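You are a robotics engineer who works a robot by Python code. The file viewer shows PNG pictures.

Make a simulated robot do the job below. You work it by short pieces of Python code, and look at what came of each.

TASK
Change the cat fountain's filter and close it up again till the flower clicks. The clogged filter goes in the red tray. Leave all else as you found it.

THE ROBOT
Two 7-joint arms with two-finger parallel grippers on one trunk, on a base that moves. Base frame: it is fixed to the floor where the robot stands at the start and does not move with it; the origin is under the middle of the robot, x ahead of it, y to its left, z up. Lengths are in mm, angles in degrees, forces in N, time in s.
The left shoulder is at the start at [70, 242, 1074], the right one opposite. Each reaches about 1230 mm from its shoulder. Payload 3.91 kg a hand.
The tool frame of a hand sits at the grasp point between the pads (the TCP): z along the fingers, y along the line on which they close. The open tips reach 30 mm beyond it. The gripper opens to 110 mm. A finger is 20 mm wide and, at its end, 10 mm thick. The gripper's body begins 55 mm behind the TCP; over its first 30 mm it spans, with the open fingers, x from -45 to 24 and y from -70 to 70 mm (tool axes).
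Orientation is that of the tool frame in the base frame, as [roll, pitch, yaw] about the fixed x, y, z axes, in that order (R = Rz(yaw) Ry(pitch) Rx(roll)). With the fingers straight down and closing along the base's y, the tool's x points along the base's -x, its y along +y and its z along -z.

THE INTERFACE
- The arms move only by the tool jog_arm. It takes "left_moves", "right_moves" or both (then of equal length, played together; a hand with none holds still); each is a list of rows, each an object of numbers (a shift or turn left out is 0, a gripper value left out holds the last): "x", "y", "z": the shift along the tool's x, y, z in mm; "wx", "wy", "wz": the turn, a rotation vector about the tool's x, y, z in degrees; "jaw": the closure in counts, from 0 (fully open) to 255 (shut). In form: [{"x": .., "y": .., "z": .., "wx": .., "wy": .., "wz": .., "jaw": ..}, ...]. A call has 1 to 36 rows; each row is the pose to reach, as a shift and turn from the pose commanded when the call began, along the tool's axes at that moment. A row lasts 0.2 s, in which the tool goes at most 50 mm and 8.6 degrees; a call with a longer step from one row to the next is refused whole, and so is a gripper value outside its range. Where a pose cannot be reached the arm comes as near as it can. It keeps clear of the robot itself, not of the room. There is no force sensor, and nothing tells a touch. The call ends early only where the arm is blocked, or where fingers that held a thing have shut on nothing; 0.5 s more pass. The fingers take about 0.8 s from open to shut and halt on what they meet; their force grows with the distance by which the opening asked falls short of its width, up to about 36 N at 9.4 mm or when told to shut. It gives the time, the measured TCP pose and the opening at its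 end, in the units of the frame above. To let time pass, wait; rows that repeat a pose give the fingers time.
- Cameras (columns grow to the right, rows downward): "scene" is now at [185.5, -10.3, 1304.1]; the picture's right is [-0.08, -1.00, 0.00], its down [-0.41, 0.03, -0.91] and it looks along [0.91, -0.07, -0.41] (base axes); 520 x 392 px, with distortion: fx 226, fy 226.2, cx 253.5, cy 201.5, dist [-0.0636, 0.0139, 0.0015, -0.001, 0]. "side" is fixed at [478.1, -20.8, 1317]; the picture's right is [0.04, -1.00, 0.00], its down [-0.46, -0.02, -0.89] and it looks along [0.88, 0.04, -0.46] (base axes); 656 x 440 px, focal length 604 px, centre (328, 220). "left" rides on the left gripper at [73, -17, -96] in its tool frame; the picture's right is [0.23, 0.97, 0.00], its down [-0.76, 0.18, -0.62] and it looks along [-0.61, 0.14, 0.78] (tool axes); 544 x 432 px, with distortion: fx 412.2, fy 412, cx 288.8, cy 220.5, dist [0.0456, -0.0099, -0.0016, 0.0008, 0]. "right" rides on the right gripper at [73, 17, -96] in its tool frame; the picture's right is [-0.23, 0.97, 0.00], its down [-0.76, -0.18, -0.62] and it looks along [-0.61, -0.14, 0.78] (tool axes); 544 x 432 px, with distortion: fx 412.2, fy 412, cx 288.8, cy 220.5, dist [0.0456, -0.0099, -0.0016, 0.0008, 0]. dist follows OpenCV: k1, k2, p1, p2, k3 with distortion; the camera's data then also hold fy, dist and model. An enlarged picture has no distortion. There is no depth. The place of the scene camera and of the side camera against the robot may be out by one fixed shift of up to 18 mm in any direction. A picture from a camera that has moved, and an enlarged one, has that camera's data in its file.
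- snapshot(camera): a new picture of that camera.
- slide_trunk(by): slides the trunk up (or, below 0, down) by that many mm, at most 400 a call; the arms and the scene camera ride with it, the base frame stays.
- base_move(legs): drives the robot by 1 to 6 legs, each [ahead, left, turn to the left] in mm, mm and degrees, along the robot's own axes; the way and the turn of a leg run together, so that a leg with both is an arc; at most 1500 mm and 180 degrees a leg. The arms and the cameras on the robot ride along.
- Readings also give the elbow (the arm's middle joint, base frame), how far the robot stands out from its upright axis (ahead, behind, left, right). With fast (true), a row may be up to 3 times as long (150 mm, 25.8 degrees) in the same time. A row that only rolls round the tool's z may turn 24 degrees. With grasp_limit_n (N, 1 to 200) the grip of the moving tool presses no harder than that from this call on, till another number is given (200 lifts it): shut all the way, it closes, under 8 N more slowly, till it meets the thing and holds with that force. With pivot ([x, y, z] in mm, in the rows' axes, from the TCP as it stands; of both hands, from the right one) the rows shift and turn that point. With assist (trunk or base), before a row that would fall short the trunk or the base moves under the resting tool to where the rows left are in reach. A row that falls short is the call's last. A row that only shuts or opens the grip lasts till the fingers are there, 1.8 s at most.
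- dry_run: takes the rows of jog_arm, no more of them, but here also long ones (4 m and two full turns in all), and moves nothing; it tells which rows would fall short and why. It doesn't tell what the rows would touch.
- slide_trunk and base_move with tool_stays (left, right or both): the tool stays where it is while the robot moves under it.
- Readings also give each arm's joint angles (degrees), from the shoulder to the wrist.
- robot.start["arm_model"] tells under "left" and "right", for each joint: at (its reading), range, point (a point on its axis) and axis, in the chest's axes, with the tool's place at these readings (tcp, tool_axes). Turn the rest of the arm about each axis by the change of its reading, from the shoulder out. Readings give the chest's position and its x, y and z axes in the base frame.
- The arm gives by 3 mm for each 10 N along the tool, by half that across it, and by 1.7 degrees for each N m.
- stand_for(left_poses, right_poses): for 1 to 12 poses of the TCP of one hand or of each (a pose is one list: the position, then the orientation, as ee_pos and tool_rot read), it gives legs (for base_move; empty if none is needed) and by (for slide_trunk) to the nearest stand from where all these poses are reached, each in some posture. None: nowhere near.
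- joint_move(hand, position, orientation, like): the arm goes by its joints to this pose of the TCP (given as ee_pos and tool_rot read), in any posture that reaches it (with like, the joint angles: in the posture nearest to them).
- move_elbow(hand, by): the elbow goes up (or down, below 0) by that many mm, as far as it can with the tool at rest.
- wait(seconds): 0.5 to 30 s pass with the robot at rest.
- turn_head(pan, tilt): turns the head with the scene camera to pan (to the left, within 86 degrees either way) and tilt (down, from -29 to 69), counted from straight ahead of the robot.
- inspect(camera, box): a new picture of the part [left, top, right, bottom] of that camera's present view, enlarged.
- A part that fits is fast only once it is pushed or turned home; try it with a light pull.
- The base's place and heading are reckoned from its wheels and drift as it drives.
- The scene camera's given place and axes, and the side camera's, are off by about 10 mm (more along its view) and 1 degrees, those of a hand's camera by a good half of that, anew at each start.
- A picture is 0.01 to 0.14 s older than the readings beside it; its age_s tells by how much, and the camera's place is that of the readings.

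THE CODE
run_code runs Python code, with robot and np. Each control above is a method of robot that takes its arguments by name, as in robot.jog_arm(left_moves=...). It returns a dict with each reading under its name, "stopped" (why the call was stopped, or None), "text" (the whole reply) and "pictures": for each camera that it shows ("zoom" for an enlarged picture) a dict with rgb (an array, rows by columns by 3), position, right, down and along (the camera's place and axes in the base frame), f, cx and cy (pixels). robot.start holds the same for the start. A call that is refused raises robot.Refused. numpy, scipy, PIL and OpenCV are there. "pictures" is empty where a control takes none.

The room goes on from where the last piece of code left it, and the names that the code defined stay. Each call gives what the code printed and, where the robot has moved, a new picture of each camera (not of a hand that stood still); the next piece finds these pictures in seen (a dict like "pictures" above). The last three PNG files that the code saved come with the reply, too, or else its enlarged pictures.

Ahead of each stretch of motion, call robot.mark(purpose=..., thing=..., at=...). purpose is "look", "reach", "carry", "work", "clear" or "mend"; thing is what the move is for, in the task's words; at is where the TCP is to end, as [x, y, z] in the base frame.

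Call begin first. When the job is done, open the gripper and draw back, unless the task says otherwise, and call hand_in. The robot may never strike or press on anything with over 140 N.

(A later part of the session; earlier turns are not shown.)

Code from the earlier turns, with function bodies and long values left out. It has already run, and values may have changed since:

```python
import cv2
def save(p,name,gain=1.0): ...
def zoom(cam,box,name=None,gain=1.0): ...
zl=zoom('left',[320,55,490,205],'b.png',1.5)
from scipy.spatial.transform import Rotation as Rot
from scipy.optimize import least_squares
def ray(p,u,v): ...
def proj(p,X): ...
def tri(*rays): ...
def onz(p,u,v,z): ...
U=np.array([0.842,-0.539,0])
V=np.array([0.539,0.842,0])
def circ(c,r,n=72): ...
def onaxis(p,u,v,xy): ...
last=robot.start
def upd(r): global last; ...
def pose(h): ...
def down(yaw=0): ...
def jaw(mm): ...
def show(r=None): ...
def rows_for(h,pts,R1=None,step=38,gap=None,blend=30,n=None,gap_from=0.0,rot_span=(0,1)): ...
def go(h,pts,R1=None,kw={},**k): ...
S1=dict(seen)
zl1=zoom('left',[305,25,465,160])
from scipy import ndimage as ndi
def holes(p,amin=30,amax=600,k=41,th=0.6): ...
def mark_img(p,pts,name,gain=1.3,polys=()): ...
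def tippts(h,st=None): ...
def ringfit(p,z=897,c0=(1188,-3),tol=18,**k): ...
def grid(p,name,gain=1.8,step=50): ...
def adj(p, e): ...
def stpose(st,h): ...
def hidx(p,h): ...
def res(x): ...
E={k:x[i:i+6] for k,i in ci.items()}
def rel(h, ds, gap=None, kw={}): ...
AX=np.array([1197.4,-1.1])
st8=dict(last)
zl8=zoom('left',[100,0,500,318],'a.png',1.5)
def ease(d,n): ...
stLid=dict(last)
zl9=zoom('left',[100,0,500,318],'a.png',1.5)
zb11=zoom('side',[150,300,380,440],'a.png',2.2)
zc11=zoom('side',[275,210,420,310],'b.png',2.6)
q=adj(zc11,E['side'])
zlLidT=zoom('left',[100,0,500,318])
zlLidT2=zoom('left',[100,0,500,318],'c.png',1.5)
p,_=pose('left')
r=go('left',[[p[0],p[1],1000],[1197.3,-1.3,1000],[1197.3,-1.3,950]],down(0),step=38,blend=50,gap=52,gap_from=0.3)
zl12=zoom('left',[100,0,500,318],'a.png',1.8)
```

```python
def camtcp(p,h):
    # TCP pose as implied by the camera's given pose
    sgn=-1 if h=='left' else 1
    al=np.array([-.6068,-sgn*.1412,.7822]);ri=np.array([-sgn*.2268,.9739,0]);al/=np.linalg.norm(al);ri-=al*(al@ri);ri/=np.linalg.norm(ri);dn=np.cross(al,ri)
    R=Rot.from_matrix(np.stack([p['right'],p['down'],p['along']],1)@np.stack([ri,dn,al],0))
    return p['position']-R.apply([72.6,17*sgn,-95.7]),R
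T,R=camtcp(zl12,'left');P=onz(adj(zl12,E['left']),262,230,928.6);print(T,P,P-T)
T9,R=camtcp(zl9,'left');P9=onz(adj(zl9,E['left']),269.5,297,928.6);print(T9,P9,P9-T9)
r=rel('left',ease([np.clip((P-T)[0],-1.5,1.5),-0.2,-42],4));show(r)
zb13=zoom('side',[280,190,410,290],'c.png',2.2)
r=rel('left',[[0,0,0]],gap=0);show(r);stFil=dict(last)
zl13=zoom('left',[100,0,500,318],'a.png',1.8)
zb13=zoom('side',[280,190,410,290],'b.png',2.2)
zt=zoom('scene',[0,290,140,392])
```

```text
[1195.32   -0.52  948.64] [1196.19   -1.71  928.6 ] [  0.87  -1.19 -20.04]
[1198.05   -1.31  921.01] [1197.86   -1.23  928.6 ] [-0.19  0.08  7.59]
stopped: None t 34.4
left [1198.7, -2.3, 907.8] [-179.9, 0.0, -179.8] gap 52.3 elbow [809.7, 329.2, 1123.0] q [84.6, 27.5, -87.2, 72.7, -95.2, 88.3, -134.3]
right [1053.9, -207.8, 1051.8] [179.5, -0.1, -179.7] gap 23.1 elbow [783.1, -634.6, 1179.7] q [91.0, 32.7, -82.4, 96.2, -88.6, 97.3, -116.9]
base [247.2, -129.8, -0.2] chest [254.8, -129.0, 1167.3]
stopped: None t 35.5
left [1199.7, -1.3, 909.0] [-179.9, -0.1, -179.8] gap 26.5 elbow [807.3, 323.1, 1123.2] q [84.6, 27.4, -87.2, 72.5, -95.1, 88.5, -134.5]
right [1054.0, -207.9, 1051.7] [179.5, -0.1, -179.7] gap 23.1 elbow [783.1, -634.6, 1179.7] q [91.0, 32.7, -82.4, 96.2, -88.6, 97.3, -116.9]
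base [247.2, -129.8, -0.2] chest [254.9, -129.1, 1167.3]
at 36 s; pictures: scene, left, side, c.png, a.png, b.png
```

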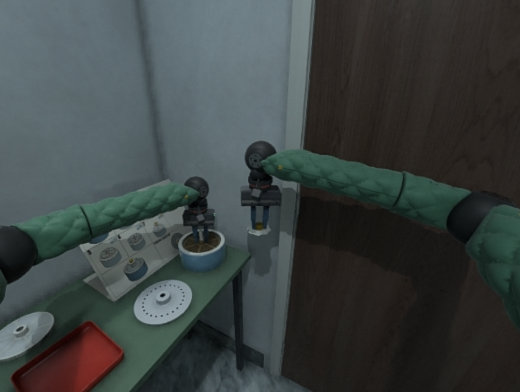

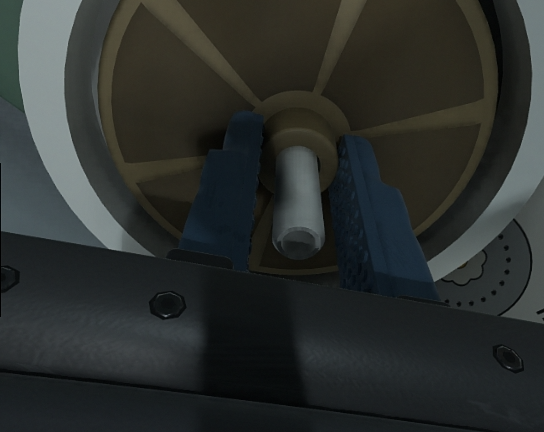

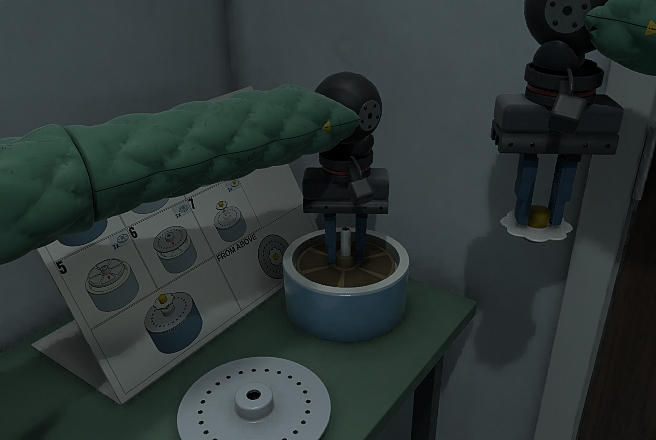

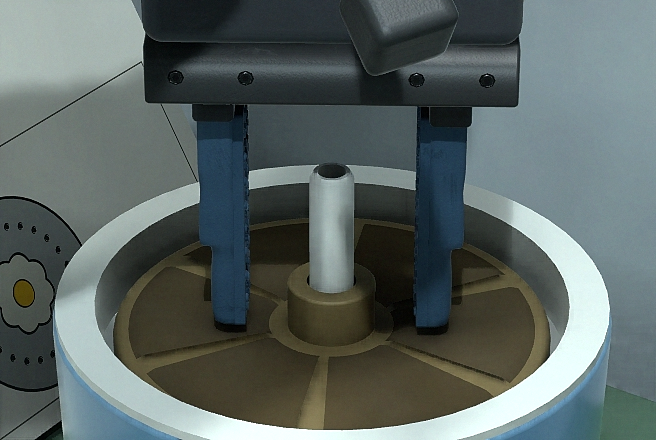

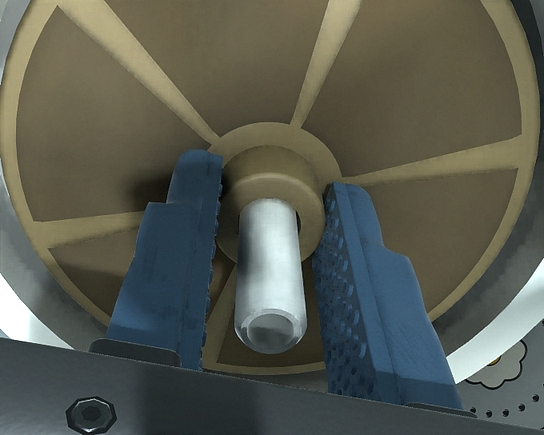

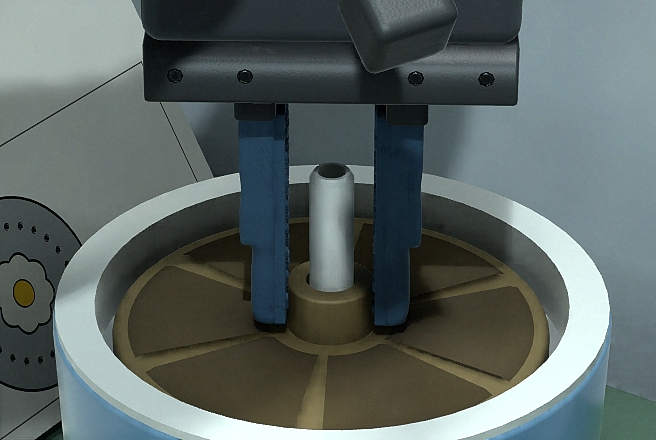

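```python
robot.mark(purpose='carry',thing='clogged filter',at=[781,270,856])
r=rel('left',[[0,0,z] for z in(4,14,28,44,60,76,89,95)]);show(r)
zb14=zoom('side',[260,170,440,350],'a.png',2.2)
zl14=zoom('left',[100,0,500,318],'c.png',1.8)
zt=zoom('scene',[0,270,200,392],'b.png',1.6)
```

```text
stopped: None t 37.6
left [1197.9, -2.8, 1002.9] [179.9, -0.2, -179.7] gap 26.5 elbow [808.6, 331.2, 1167.0] q [89.5, 27.5, -85.0, 73.2, -92.2, 94.1, -134.0]
right [1054.1, -207.9, 1051.6] [179.5, -0.1, -179.7] gap 23.1 elbow [783.1, -634.6, 1179.7] q [90.9, 32.7, -82.4, 96.1, -88.6, 97.3, -116.9]
base [247.2, -129.8, -0.2] chest [254.9, -129.1, 1167.3]
at 38 s; pictures: scene, left, side, a.png, c.png, b.png
```

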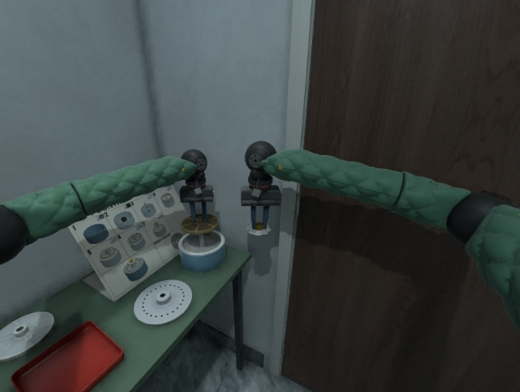

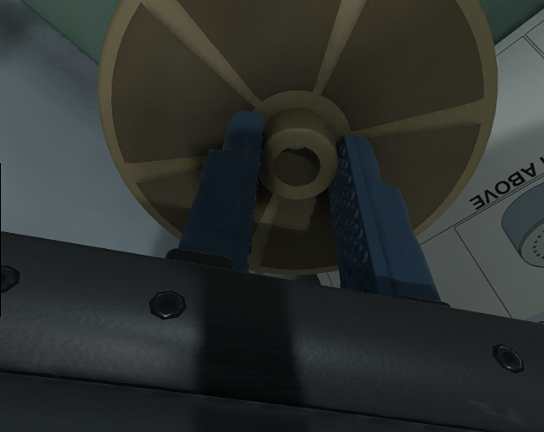

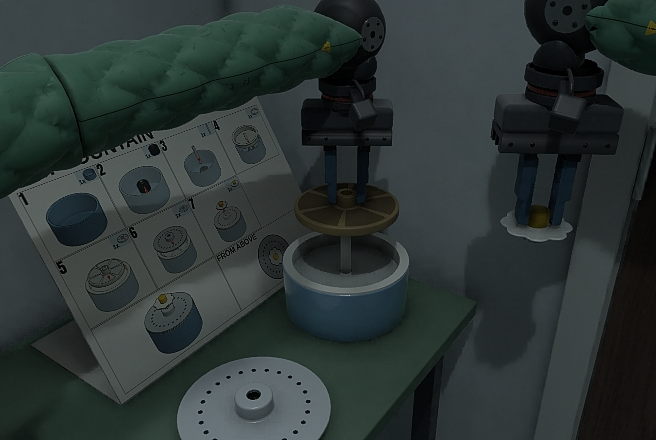

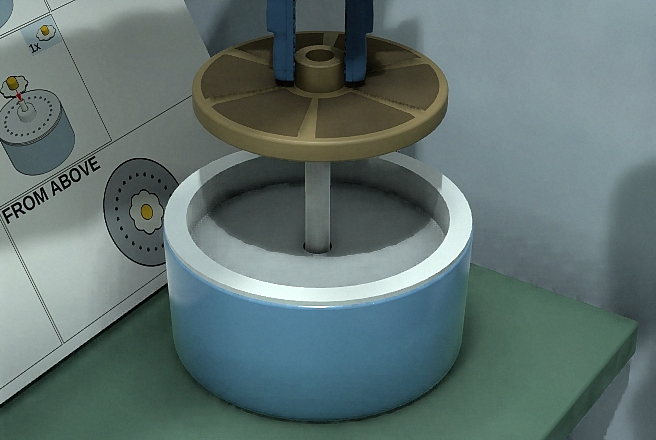

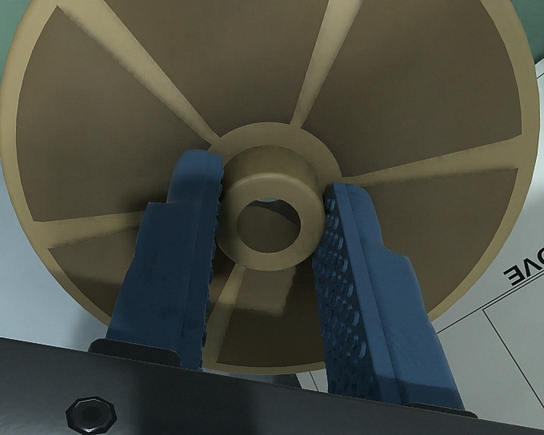

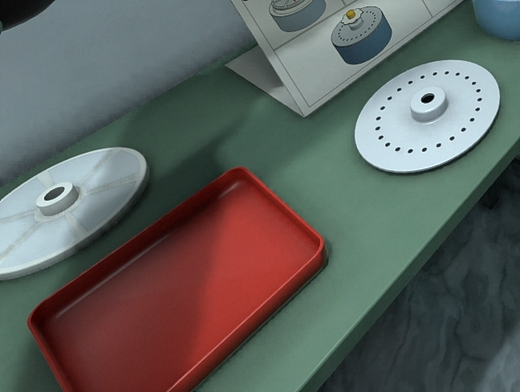

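```python
# scene camera correction from known points
zt2=zoom('scene',[150,200,300,330])
kn=[(zt,(427.5,98.5),[984.5,99.6,828.5]),(zt,(305,117),[988,258,806]),(zt,(54,193),[881,457,831])]
def rs(e):
    return np.r_[np.concatenate([(proj(adj(p,e),X)[0]-uv)/1.5 for p,uv,X in kn]),e[:3]/10,e[3:]/.8]
s=least_squares(rs,np.zeros(6));E['scene']=s.x;print(s.x,s.fun)
q=adj(zt,E['scene'])
for n,uvs in dict(back=[(228,171),(42,301)],right=[(250,172),(320,235)],front=[(320,254),(165,391)],left=[(28,326),(65,391)]).items():
    for uv in uvs:
        P=onz(q,*uv,825);print(n,P,round(P@U),round(P@V))
q=adj(zb14,E['side']);print('seat floor',onaxis(q,317.5,247,AX),'filter edge',onaxis(q,320,141,AX-[69,0]),onaxis(q,320,161.5,AX-[69,0]))
p,R=pose('left')
for t in ([785,272,845],[881,457,850]):
    d=R.inv().apply(np.array(t)-p);print(robot.dry_run(left_moves=[dict(x=d[0],y=d[1],z=d[2])])['text'])
```

```text
[-4.26  4.21 10.66  0.35  0.41 -0.5 ] [-0.44  0.03 -0.17 -0.25  0.43  0.25 -0.43  0.42  1.07  0.43  0.51 -0.62]
back [899.06 294.49 825.  ] 598 733
back [776.2  382.03 825.  ] 448 740
right [895.83 269.2  825.  ] 609 710
right [817.18 158.73 825.  ] 603 574
front [798.18 150.27 825.  ] 591 557
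front [699.34 225.43 825.  ] 467 567
left [756.33 376.28 825.  ] 434 724
left [705.93 304.9  825.  ] 430 637
seat floor [1197.4    -1.08  860.5 ] filter edge [1128.45   -3.62  968.08] [1128.45   -3.66  956.22]
every row is in reach
every row is in reach
at 38 s; pictures: scene, side, 097_zoom.png
```

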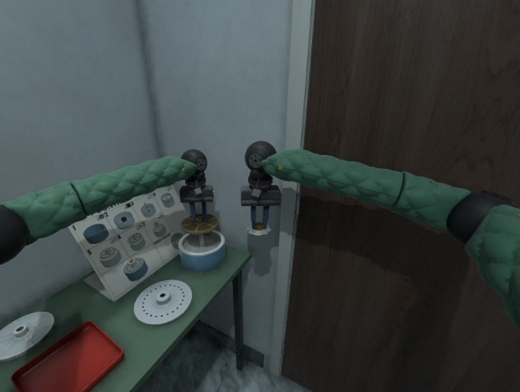

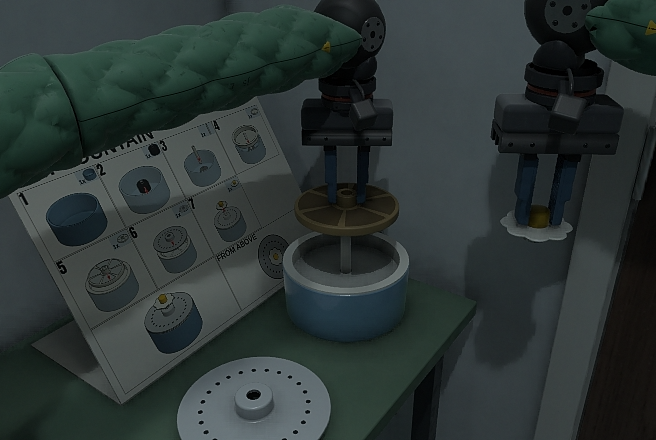

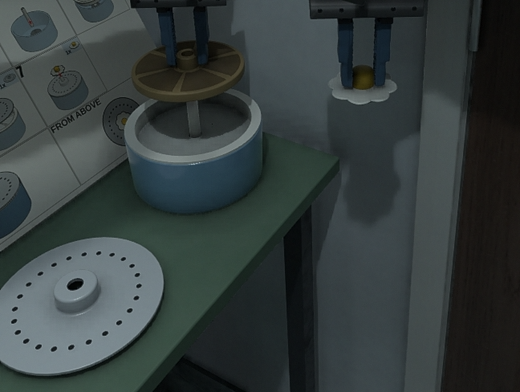

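```python
robot.mark(purpose='carry',thing='clogged filter',at=[786,268,857])
r=go('left',[[1060,75,1003],[786,268,945],[786,268,888]],down(0),step=42,blend=50);show(r)
zl15=zoom('left',[0,0,544,432],'a.png',1.8)
zt=zoom('scene',[0,270,200,392],'b.png',1.6)
```

```text
stopped: None t 41.7
left [785.9, 268.3, 884.5] [-179.6, 0.3, 179.8] gap 26.5 elbow [444.8, 641.4, 1139.2] q [76.2, 79.6, -86.5, 131.5, -99.1, 83.5, -127.7]
right [1054.1, -207.8, 1049.9] [179.6, -0.1, -179.7] gap 23.1 elbow [783.5, -635.1, 1181.8] q [90.7, 32.7, -82.5, 95.6, -88.7, 97.2, -117.4]
base [247.2, -129.8, -0.2] chest [251.9, -126.5, 1168.3]
at 42 s; pictures: scene, left, side, a.png, b.png
```

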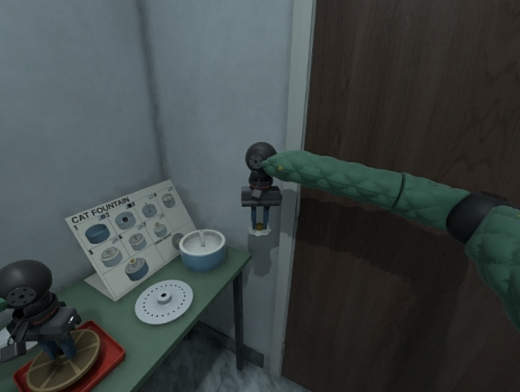

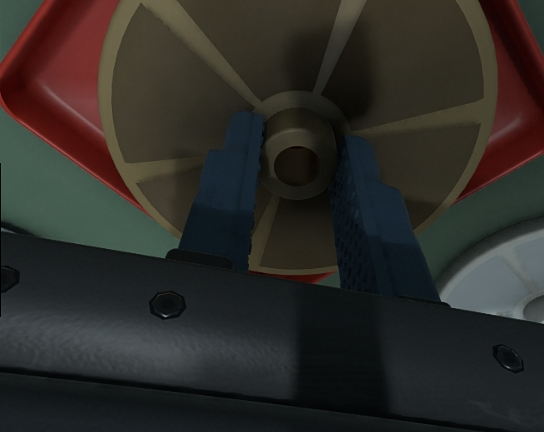

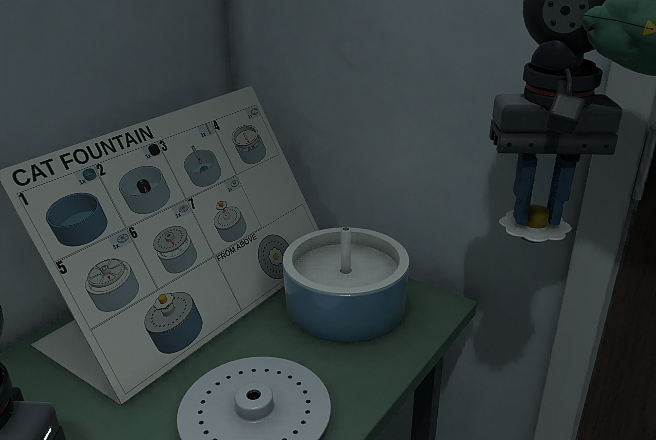

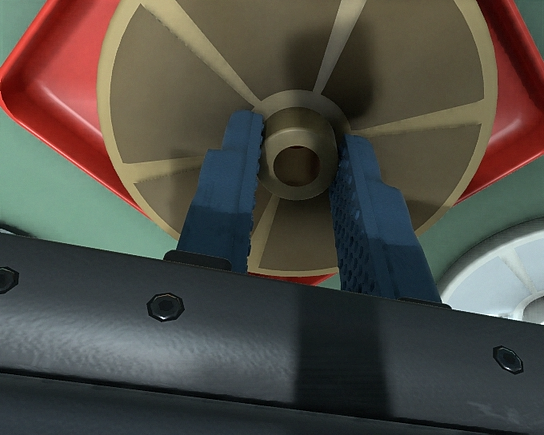

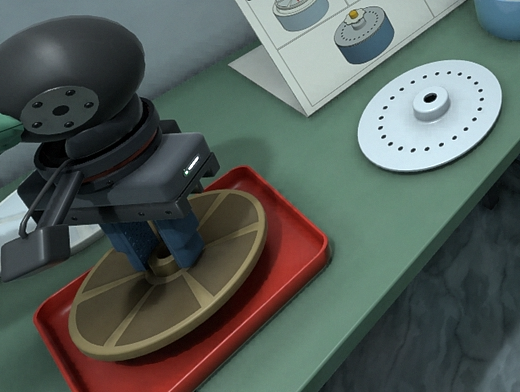

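```python
q=adj(zl15,E['left']);T,_=camtcp(zl15,'left');ns=[];ds=[]
for n,uvs in dict(front=[(0,68),(47,0)],right=[(18,124),(150,220)],back=[(452,208),(543,158)],left=[(512,0),(543,58)]).items():
    A,B=[onz(q,*uv,825)[:2]-T[:2] for uv in uvs];t=(B-A)/np.linalg.norm(B-A);nn=np.array([t[1],-t[0]]);nn*=np.sign(nn@A);ns.append(nn);ds.append(nn@A);print(n,nn,nn@A)
sol=np.linalg.lstsq(np.c_[ns,np.ones(4)],ds,rcond=None)[0];print(sol,T)
assert np.abs(sol[:2]).max()<10
r=rel('left',[[sol[0]*a,sol[1]*a,z] for a,z in((.7,-7),(1,-18),(1,-25),(1,-28))]);show(r)
```

```text
front [-0.57 -0.82] 89.76071190056888
right [ 0.82 -0.58] 91.52775345557066
back [0.59 0.8 ] 85.69710247053305
left [-0.83  0.55] 83.7061579402333
[ 2.03 -3.96 87.63] [787.11 268.03 887.36]
stopped: None t 43.4
left [788.7, 266.6, 857.9] [-179.6, 0.3, 179.8] gap 26.5 elbow [454.7, 636.6, 1133.3] q [76.6, 78.8, -90.3, 130.7, -101.3, 81.0, -127.2]
right [1054.1, -207.8, 1050.0] [179.6, -0.1, -179.7] gap 23.1 elbow [784.0, -636.2, 1178.8] q [90.8, 32.7, -82.5, 95.6, -88.6, 97.2, -117.4]
base [247.2, -129.8, -0.2] chest [252.7, -126.0, 1167.1]
at 43 s; pictures: scene, left, side
```

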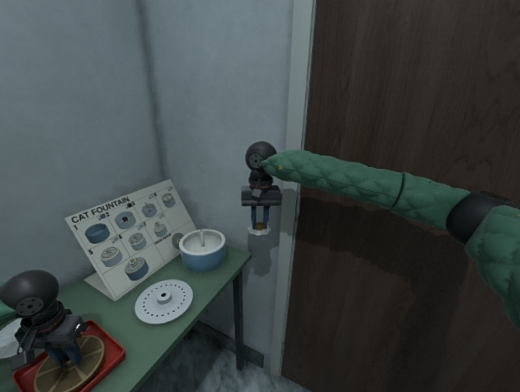

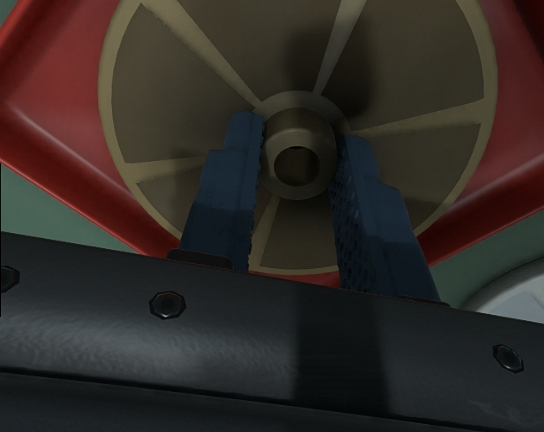

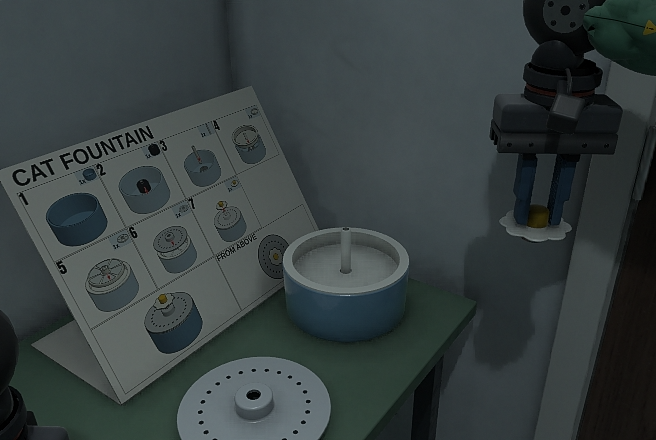

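```python
robot.mark(purpose='clear',thing='clogged filter',at=[788,266,900])
r=rel('left',[[0,0,-1],[0,0,-1]],gap=50);show(r)
zl16=zoom('left',[100,0,500,318],'c.png',1.8)
robot.mark(purpose='reach',thing='new filter',at=[881,457,854])
p,_=pose('left')
r=go('left',[[p[0],p[1],925],[880,457,925],[880,457,888]],down(0),step=38,blend=35);show(r)
zl17=zoom('left',[100,0,500,318],'a.png',1.5)
```

```text
stopped: None t 44.2
left [788.9, 265.7, 855.2] [-179.7, 0.2, 179.8] gap 50.4 elbow [454.7, 636.6, 1133.3] q [76.5, 78.7, -90.3, 130.6, -101.4, 80.8, -127.2]
right [1054.1, -207.8, 1050.0] [179.6, -0.1, -179.7] gap 23.1 elbow [785.8, -637.2, 1178.2] q [90.8, 32.7, -82.5, 95.6, -88.6, 97.2, -117.4]
base [247.2, -129.8, -0.2] chest [252.7, -126.0, 1167.1]
stopped: None t 46.8
left [878.4, 456.9, 889.0] [-179.8, 0.1, 179.8] gap 50.4 elbow [410.4, 646.2, 1150.8] q [77.7, 83.5, -85.7, 110.1, -94.4, 82.5, -153.2]
right [1053.9, -207.9, 1050.2] [179.6, -0.1, -179.7] gap 23.1 elbow [781.3, -638.7, 1180.1] q [90.7, 32.8, -82.5, 95.7, -88.7, 97.1, -117.4]
base [247.2, -129.8, -0.2] chest [252.9, -125.2, 1169.0]
at 47 s; pictures: scene, left, side, c.png, a.png
```

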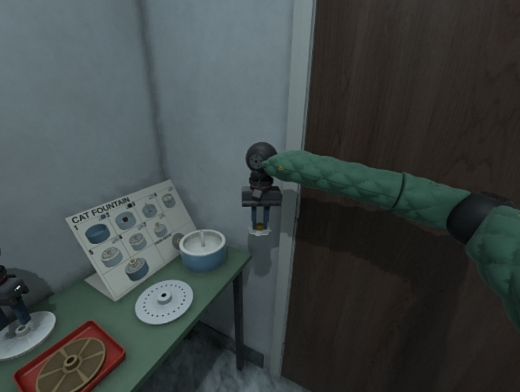

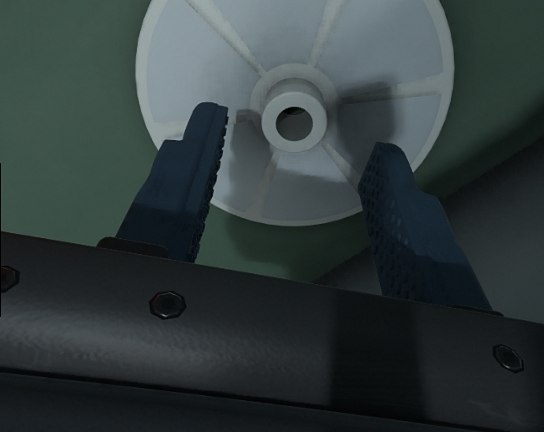

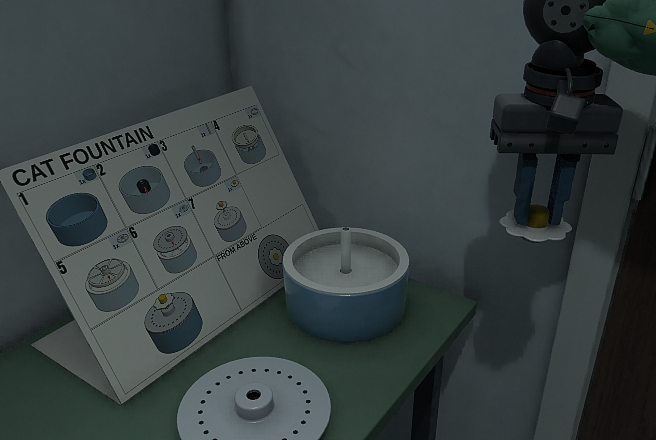

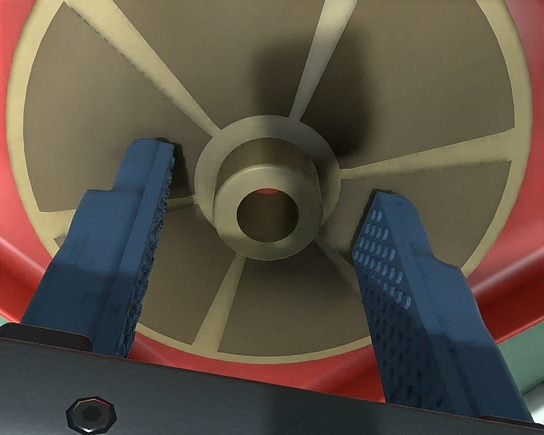

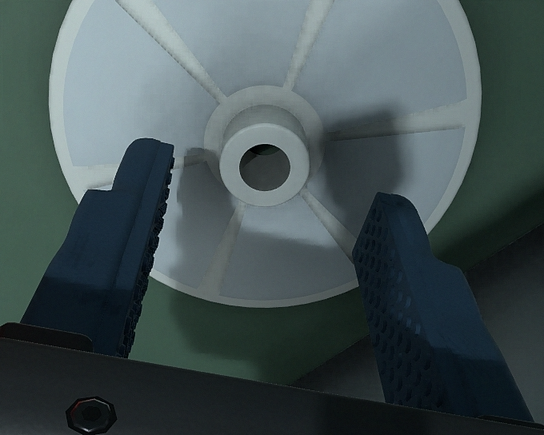

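```python
def edgefit(p,c,r,z,angs,w=3.0,sign=0):
    g=cv2.GaussianBlur(p['rgb'].astype(np.float32),(0,0),0.8);pts=[]
    rs_=np.linspace(r-w,r+w,61)
    for a in np.radians(angs):
        X=np.stack([c[0]+rs_*np.cos(a),c[1]+rs_*np.sin(a),np.full(61,z)],1);uv=proj(p,X)
        if uv.min()<1 or uv[:,0].max()>g.shape[1]-2 or uv[:,1].max()>g.shape[0]-2: continue
        v=np.stack([ndi.map_coordinates(g[...,k],[uv[:,1],uv[:,0]],order=1) for k in range(3)],1)
        d=ndi.gaussian_filter1d(v,2,axis=0,order=1);m=np.linalg.norm(d,axis=1) if sign==0 else sign*d.sum(1)
        pts.append(X[np.argmax(m),:2])
    P=np.array(pts);s=least_squares(lambda k:np.linalg.norm(P-k[:2],axis=1)-k[2],[c[0],c[1],r],loss='cauchy',f_scale=0.15)
    return s.x,np.median(np.abs(s.fun))
for nm,p,uv,dzs in (('old',zl14,(268.5,226),(-19,)),('new',zl17,(265,167.5),(-52,-55,-58))):
    q=adj(p,E['left']);T,R=camtcp(p,'left')
    for dz in dzs:
        c=onz(q,*uv,T[2]+dz)
        h,e=edgefit(q,c,8,T[2]+dz,np.arange(0,360,10),1.5,1)
        k,e2=edgefit(q,c,69,T[2]+dz-17,np.r_[-100:-50:3,-12:12:3,50:100:3],3)
        print(nm,T,dz,'hole',h-[T[0],T[1],0],round(e,2),'rim',k-[T[0],T[1],0],round(e2,2))
```

```text
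old [1197.2    -2.77 1002.84] -19 hole [-1.34 -0.16  7.83] 0.03 rim [-1.52 -0.26 69.56] 0.06
new [878.19 458.23 888.54] -52 hole [-0.65 -0.85  7.39] 0.03 rim [-0.54 -0.71 66.25] 0.03
new [878.19 458.23 888.54] -55 hole [ 0.75 -0.49  7.53] 0.03 rim [ 0.89 -0.49 67.23] 0.04
new [878.19 458.23 888.54] -58 hole [ 2.13 -0.13  7.68] 0.02 rim [ 2.16 -0.16 68.39] 0.05
at 47 s; pictures: none, as the robot has not moved
```

```python
robot.mark(purpose='reach',thing='new filter',at=[882,458,846])
r=rel('left',[[4.2*a,0.3*a,z] for a,z in((.6,-9),(1,-25),(1,-37),(1,-43))]);show(r)
r=rel('left',[[0,0,0]],gap=0);show(r)
zl18=zoom('left',[100,0,500,318],'a.png',1.5)
```

```text
stopped: None t 48.1
left [882.3, 457.3, 845.4] [-179.9, 0.0, -179.8] gap 50.4 elbow [423.5, 643.3, 1141.2] q [74.5, 82.2, -86.9, 108.5, -96.1, 78.7, -152.7]
right [1054.1, -207.8, 1050.1] [179.6, -0.1, -179.7] gap 23.1 elbow [781.3, -638.7, 1180.1] q [90.7, 32.7, -82.5, 95.7, -88.7, 97.1, -117.4]
base [247.2, -129.8, -0.2] chest [253.2, -125.1, 1169.0]
stopped: None t 49.0
left [882.2, 457.0, 845.8] [179.9, -0.2, -179.7] gap 26.6 elbow [420.5, 642.6, 1140.3] q [74.5, 82.2, -86.8, 108.5, -96.3, 78.9, -152.6]
right [1054.1, -207.8, 1050.0] [179.6, -0.1, -179.7] gap 23.1 elbow [781.3, -638.7, 1180.1] q [90.7, 32.7, -82.5, 95.7, -88.7, 97.1, -117.4]
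base [247.2, -129.8, -0.2] chest [253.1, -125.2, 1169.0]
at 49 s; pictures: scene, left, side, a.png
```

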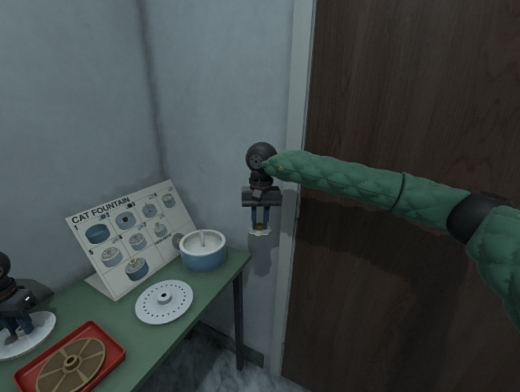

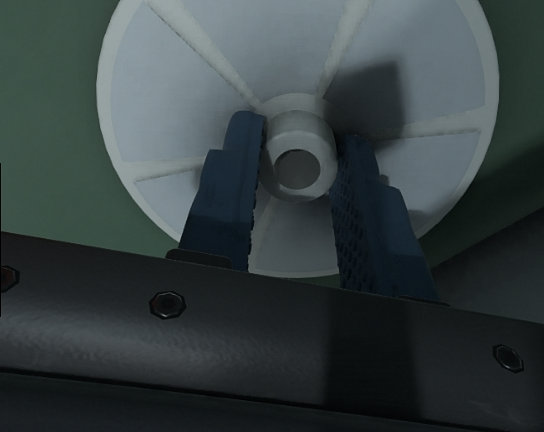

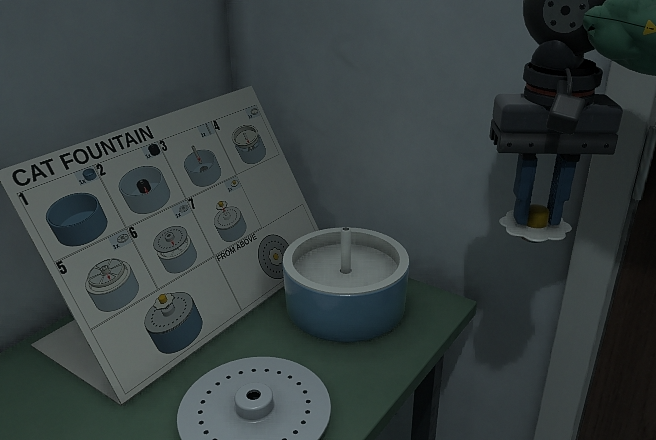

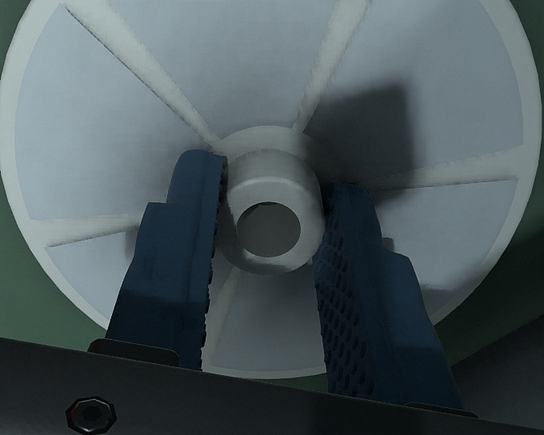

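```python
robot.mark(purpose='carry',thing='new filter',at=[1198,-1,908])
p,_=pose('left')
r=go('left',[[p[0],p[1],925],[855,285,995],[1198,-1.3,1003],[1198,-1.3,985]],down(0),step=42,blend=70);show(r)
zl19=zoom('left',[100,0,500,318],'c.png',1.5)
zb19=zoom('side',[275,175,420,300],'a.png',2.0)
zs19=zoom('scene',[165,205,240,275],'b.png',1.5)
```

```text
stopped: None t 53.3
left [1197.3, -3.5, 986.7] [180.0, 0.1, 179.8] gap 26.6 elbow [808.7, 327.1, 1158.1] q [89.3, 27.6, -85.6, 73.4, -92.3, 93.1, -134.3]
right [1052.1, -208.3, 1050.9] [179.6, -0.1, -179.7] gap 23.1 elbow [783.8, -634.8, 1180.8] q [91.3, 32.7, -82.2, 96.1, -88.3, 97.6, -116.9]
base [247.2, -129.8, -0.2] chest [254.9, -128.9, 1160.5]
at 53 s; pictures: scene, left, side, c.png, a.png, b.png
```

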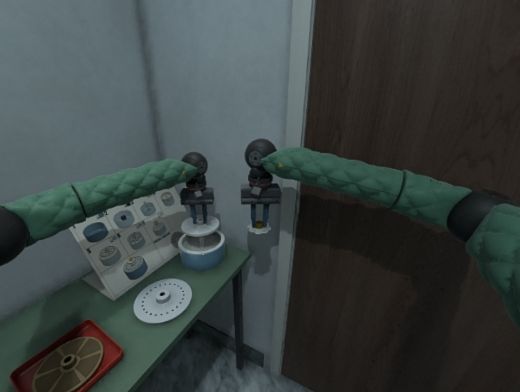

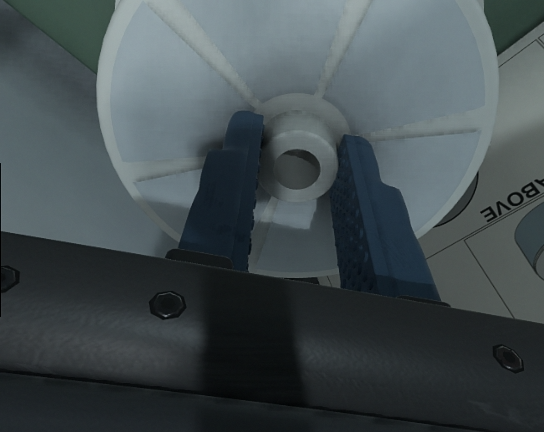

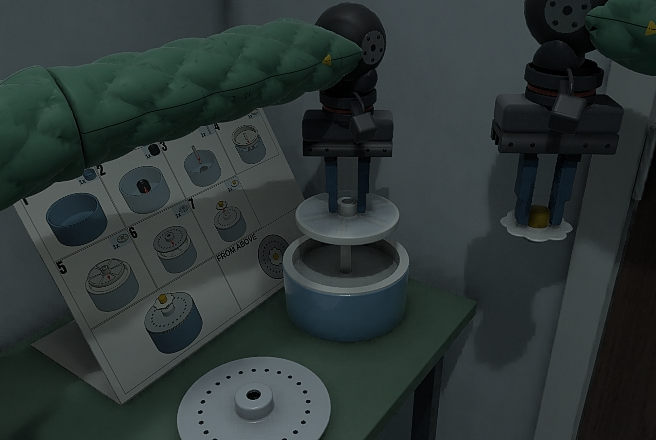

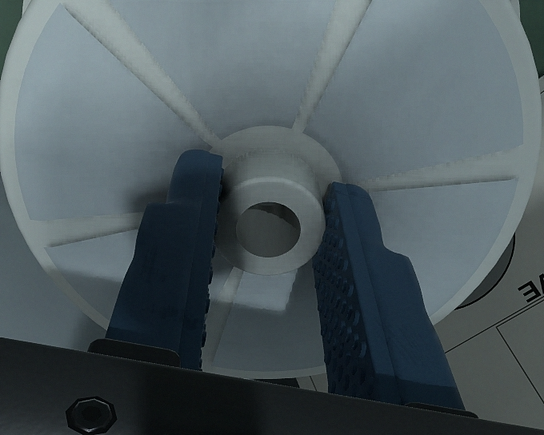

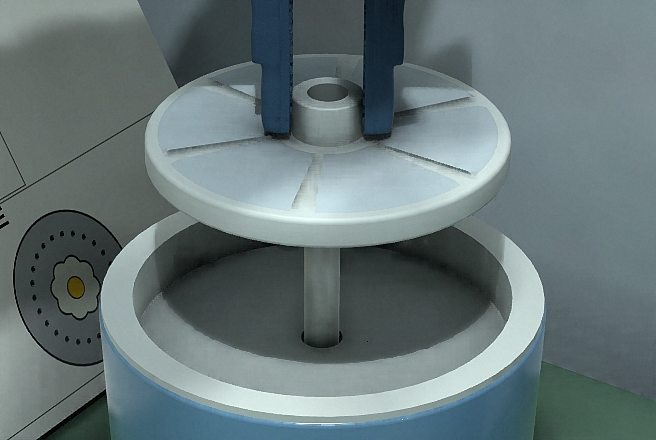

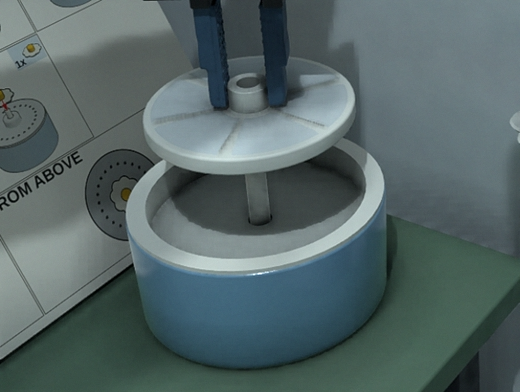

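```python
def fk(st,h):
    m=robot.start['arm_model'][h];q=np.array(st[h+'_joint angles'])-m['at'];P=np.array(m['tcp'],float)
    for i in range(6,-1,-1):
        R=Rot.from_rotvec(np.array(m['axis'][i])*q[i],degrees=True);P=R.apply(P-m['point'][i])+m['point'][i]
    return np.array(st['chest position'])+P@np.array(st['chest axes'])
for st,p in((st8,zl8),(stLid,zl9),(stFil,zl13),(last,zl19)):
    print(st['left_ee_pos'],camtcp(p,'left')[0],fk(st,'left'))
q=adj(zl19,E['left']);T,R=camtcp(zl19,'left');c=onz(q,268.5,229,T[2]-18.3)
print('in hand',edgefit(q,c,8,T[2]-18.3,np.arange(0,360,10),1.5,1)[0]-[T[0],T[1],0],edgefit(q,c,69,T[2]-35.3,np.r_[-100:-50:3,-12:12:3,50:100:3],3)[0]-[T[0],T[1],0])
print('side new',onz(adj(zb19,E['side']),327.5,92.5,T[2]-18.3))
print('side old',onz(adj(zb14,E['side']),319.5,53.5,1002.85-19))
T,_=camtcp(zl13,'left');print('pipe at old grasp',onz(adj(zl13,E['left']),270.5,331,928.6)-T)
```

```text
[1197.9, -2.8, 976.8] [1198.81   -3.53  977.65] [1189.82   -2.39  985.79]
[1197.0, -2.9, 920.8] [1198.05   -1.31  921.01] [1190.44   -2.03  930.43]
[1199.7, -1.3, 909.0] [1199.89   -1.05  909.45] [1190.09   -1.01  918.12]
[1197.3, -3.5, 986.7] [1196.94   -2.2   988.93] [1187.94   -3.43  997.49]
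in hand [-0.46 -0.06  7.88] [-0.15  0.12 69.87]
side new [1197.22   -2.95  970.63]
side old [1198.4    -1.79  983.85]
pipe at old grasp [-0.93 -0.14 19.15]
at 53 s; pictures: none, as the robot has not moved
```

```python
r=rel('left',[[1.3,1.9,z] for z in(-3,-7,-12,-18,-25)]);show(r)
zl20=zoom('left',[100,0,500,318],'c.png',1.5)
zb20=zoom('side',[275,175,420,300],'a.png',2.0)
print(camtcp(zl20,'left')[0],fk(last,'left')+[8.4,0,-9])
```

```text
stopped: None t 54.8
left [1197.9, -2.3, 961.3] [180.0, 0.1, 179.8] gap 26.6 elbow [809.9, 331.3, 1147.7] q [87.8, 27.7, -86.1, 73.2, -93.2, 91.6, -134.6]
right [1052.4, -208.4, 1050.5] [179.6, -0.1, -179.7] gap 23.1 elbow [783.8, -634.8, 1180.8] q [91.3, 32.7, -82.2, 96.1, -88.4, 97.6, -116.9]
base [247.2, -129.8, -0.2] chest [255.0, -129.2, 1160.5]
[1198.53   -0.89  963.14] [1197.96   -1.03  961.12]
at 55 s; pictures: scene, left, side, c.png, a.png
```

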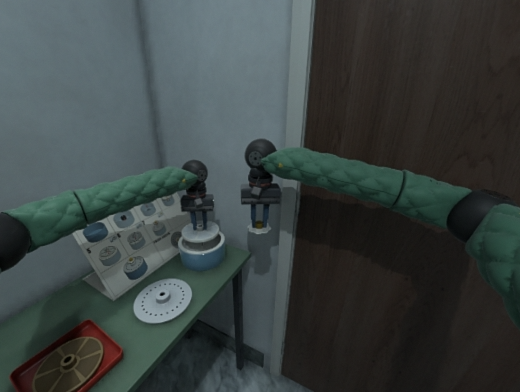

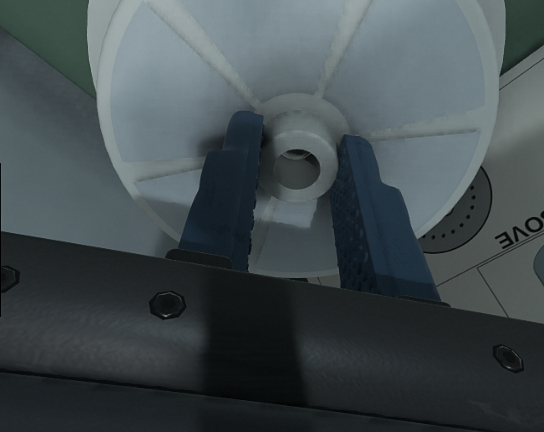

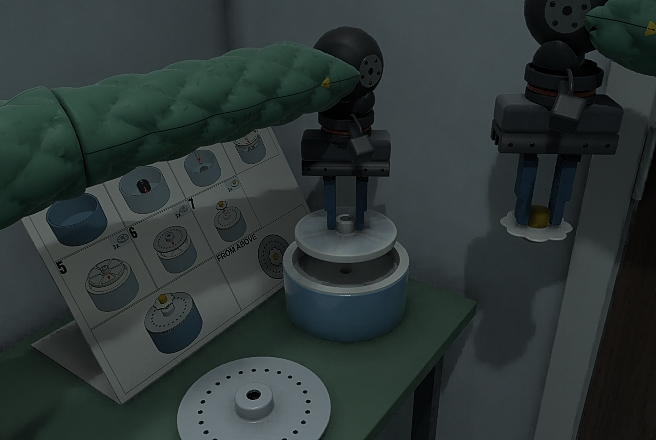

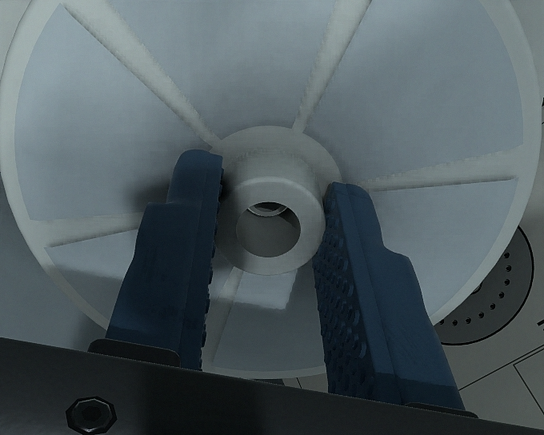

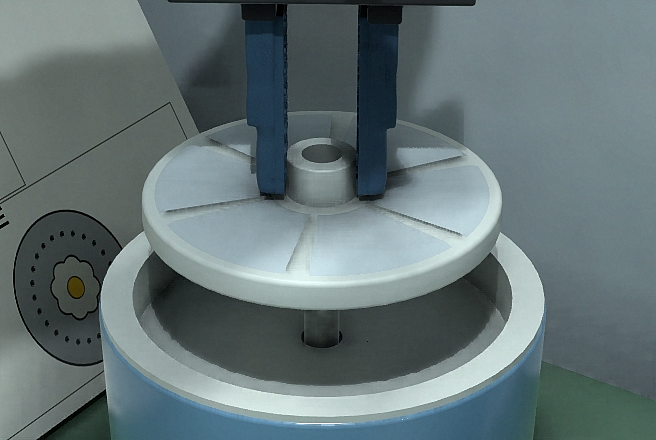

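```python
r=rel('left',[[0,0,z] for z in(-6,-18,-32,-44,-51,-55)]);show(r)
zl21=zoom('left',[100,0,500,318],'c.png',1.5)
zb21=zoom('side',[280,190,410,290],'a.png',2.2)
print(camtcp(zl21,'left')[0],fk(last,'left')+[8.4,0,-9])
```

```text
stopped: None t 56.3
left [1198.0, -1.9, 908.0] [-179.9, 0.1, 179.8] gap 26.6 elbow [806.4, 327.6, 1118.2] q [84.9, 27.6, -87.2, 72.9, -95.0, 88.5, -134.7]
right [1052.4, -208.5, 1050.5] [179.5, -0.1, -179.7] gap 23.1 elbow [783.8, -634.8, 1180.8] q [91.3, 32.7, -82.2, 96.1, -88.4, 97.6, -116.9]
base [247.2, -129.8, -0.2] chest [254.9, -129.3, 1160.5]
[1199.29   -0.9   907.07] [1197.72   -1.06  907.14]
at 56 s; pictures: scene, left, side, c.png, a.png
```

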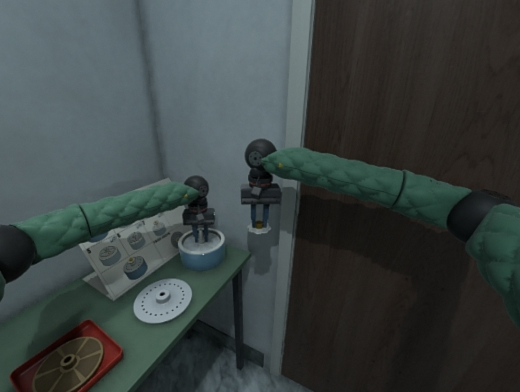

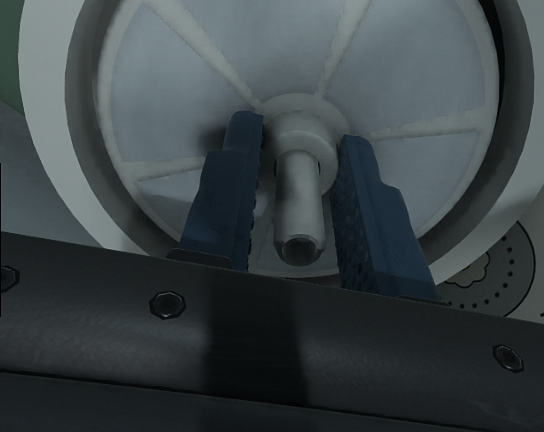

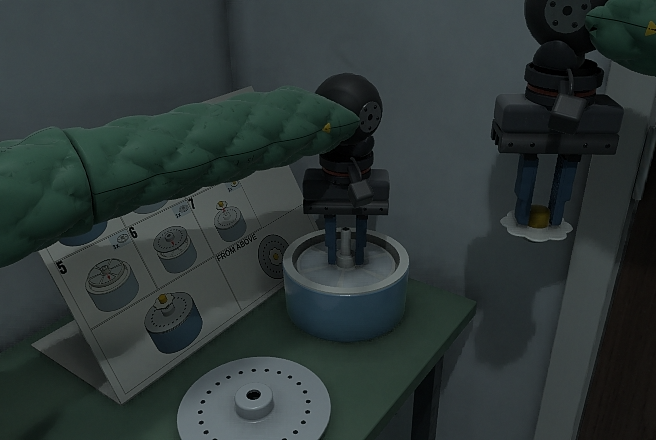

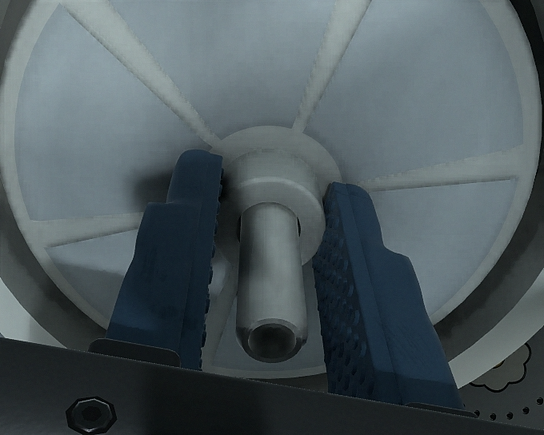

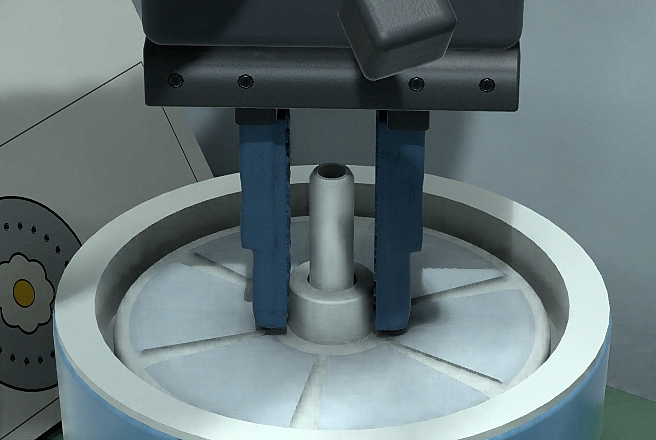

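```python
robot.mark(purpose='clear',thing='new filter',at=[1198,-1,990])
r=rel('left',[[0,0,0]],gap=62)
robot.mark(purpose='reach',thing='fountain lid',at=[984,99,844])
p,_=pose('left')
r=go('left',[[p[0],p[1],1005],[984.5,99.5,975],[984.5,99.5,870]],down(0),step=40,blend=45);show(r)
zl22=zoom('left',[100,0,500,318],'c.png',1.5)
zb22=zoom('side',[275,210,420,310],'a.png',2.0)
def lidrel(p):
    q=adj(p,E['left']);T,R=camtcp(p,'left');h=holes(p,amax=900,k=61)
    best=None
    for z in np.arange(T[2]-80,T[2]-25,5):
        P=np.array([onz(q,*u,z)[:2] for u in h]);k=np.abs(np.linalg.norm(P-T[:2],axis=1)-61.6)<8
        if k.sum()<6: continue
        s=least_squares(lambda c:np.linalg.norm(P[k]-c[:2],axis=1)-c[2],[*T[:2],61],loss='cauchy',f_scale=.2).x
        if best is None or abs(s[2]-61.6)<abs(best[0][2]-61.6): best=(s,z)
    s,z=best;o=q['position'];X=o+(np.array([s[0],s[1],z])-o)*61.6/s[2]
    return T,X-T
for p in(zl9,zlLidT,zlLidT2,zl22): print(lidrel(p))
```

```text
stopped: None t 59.7
left [986.0, 102.4, 865.4] [-179.9, 0.0, 179.8] gap 62.5 elbow [678.4, 504.4, 1099.8] q [80.8, 50.6, -88.6, 108.5, -97.8, 86.1, -121.8]
right [1054.0, -207.0, 1050.4] [179.6, -0.1, -179.6] gap 23.1 elbow [782.5, -633.0, 1177.9] q [91.4, 32.6, -82.2, 95.8, -88.2, 97.8, -117.1]
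base [247.2, -129.8, -0.2] chest [254.5, -127.8, 1158.8]
(array([1198.05,   -1.31,  921.01]), array([ -0.58,  -0.35, -34.22]))
(array([984.22,  98.22, 844.62]), array([ -0.61,  -0.35, -34.16]))
(array([984.89,  97.93, 843.6 ]), array([ -0.53,   0.07, -33.43]))
(array([985.57, 102.76, 866.65]), array([ -1.73,  -3.98, -55.86]))
at 60 s; pictures: scene, left, side, c.png, a.png
```

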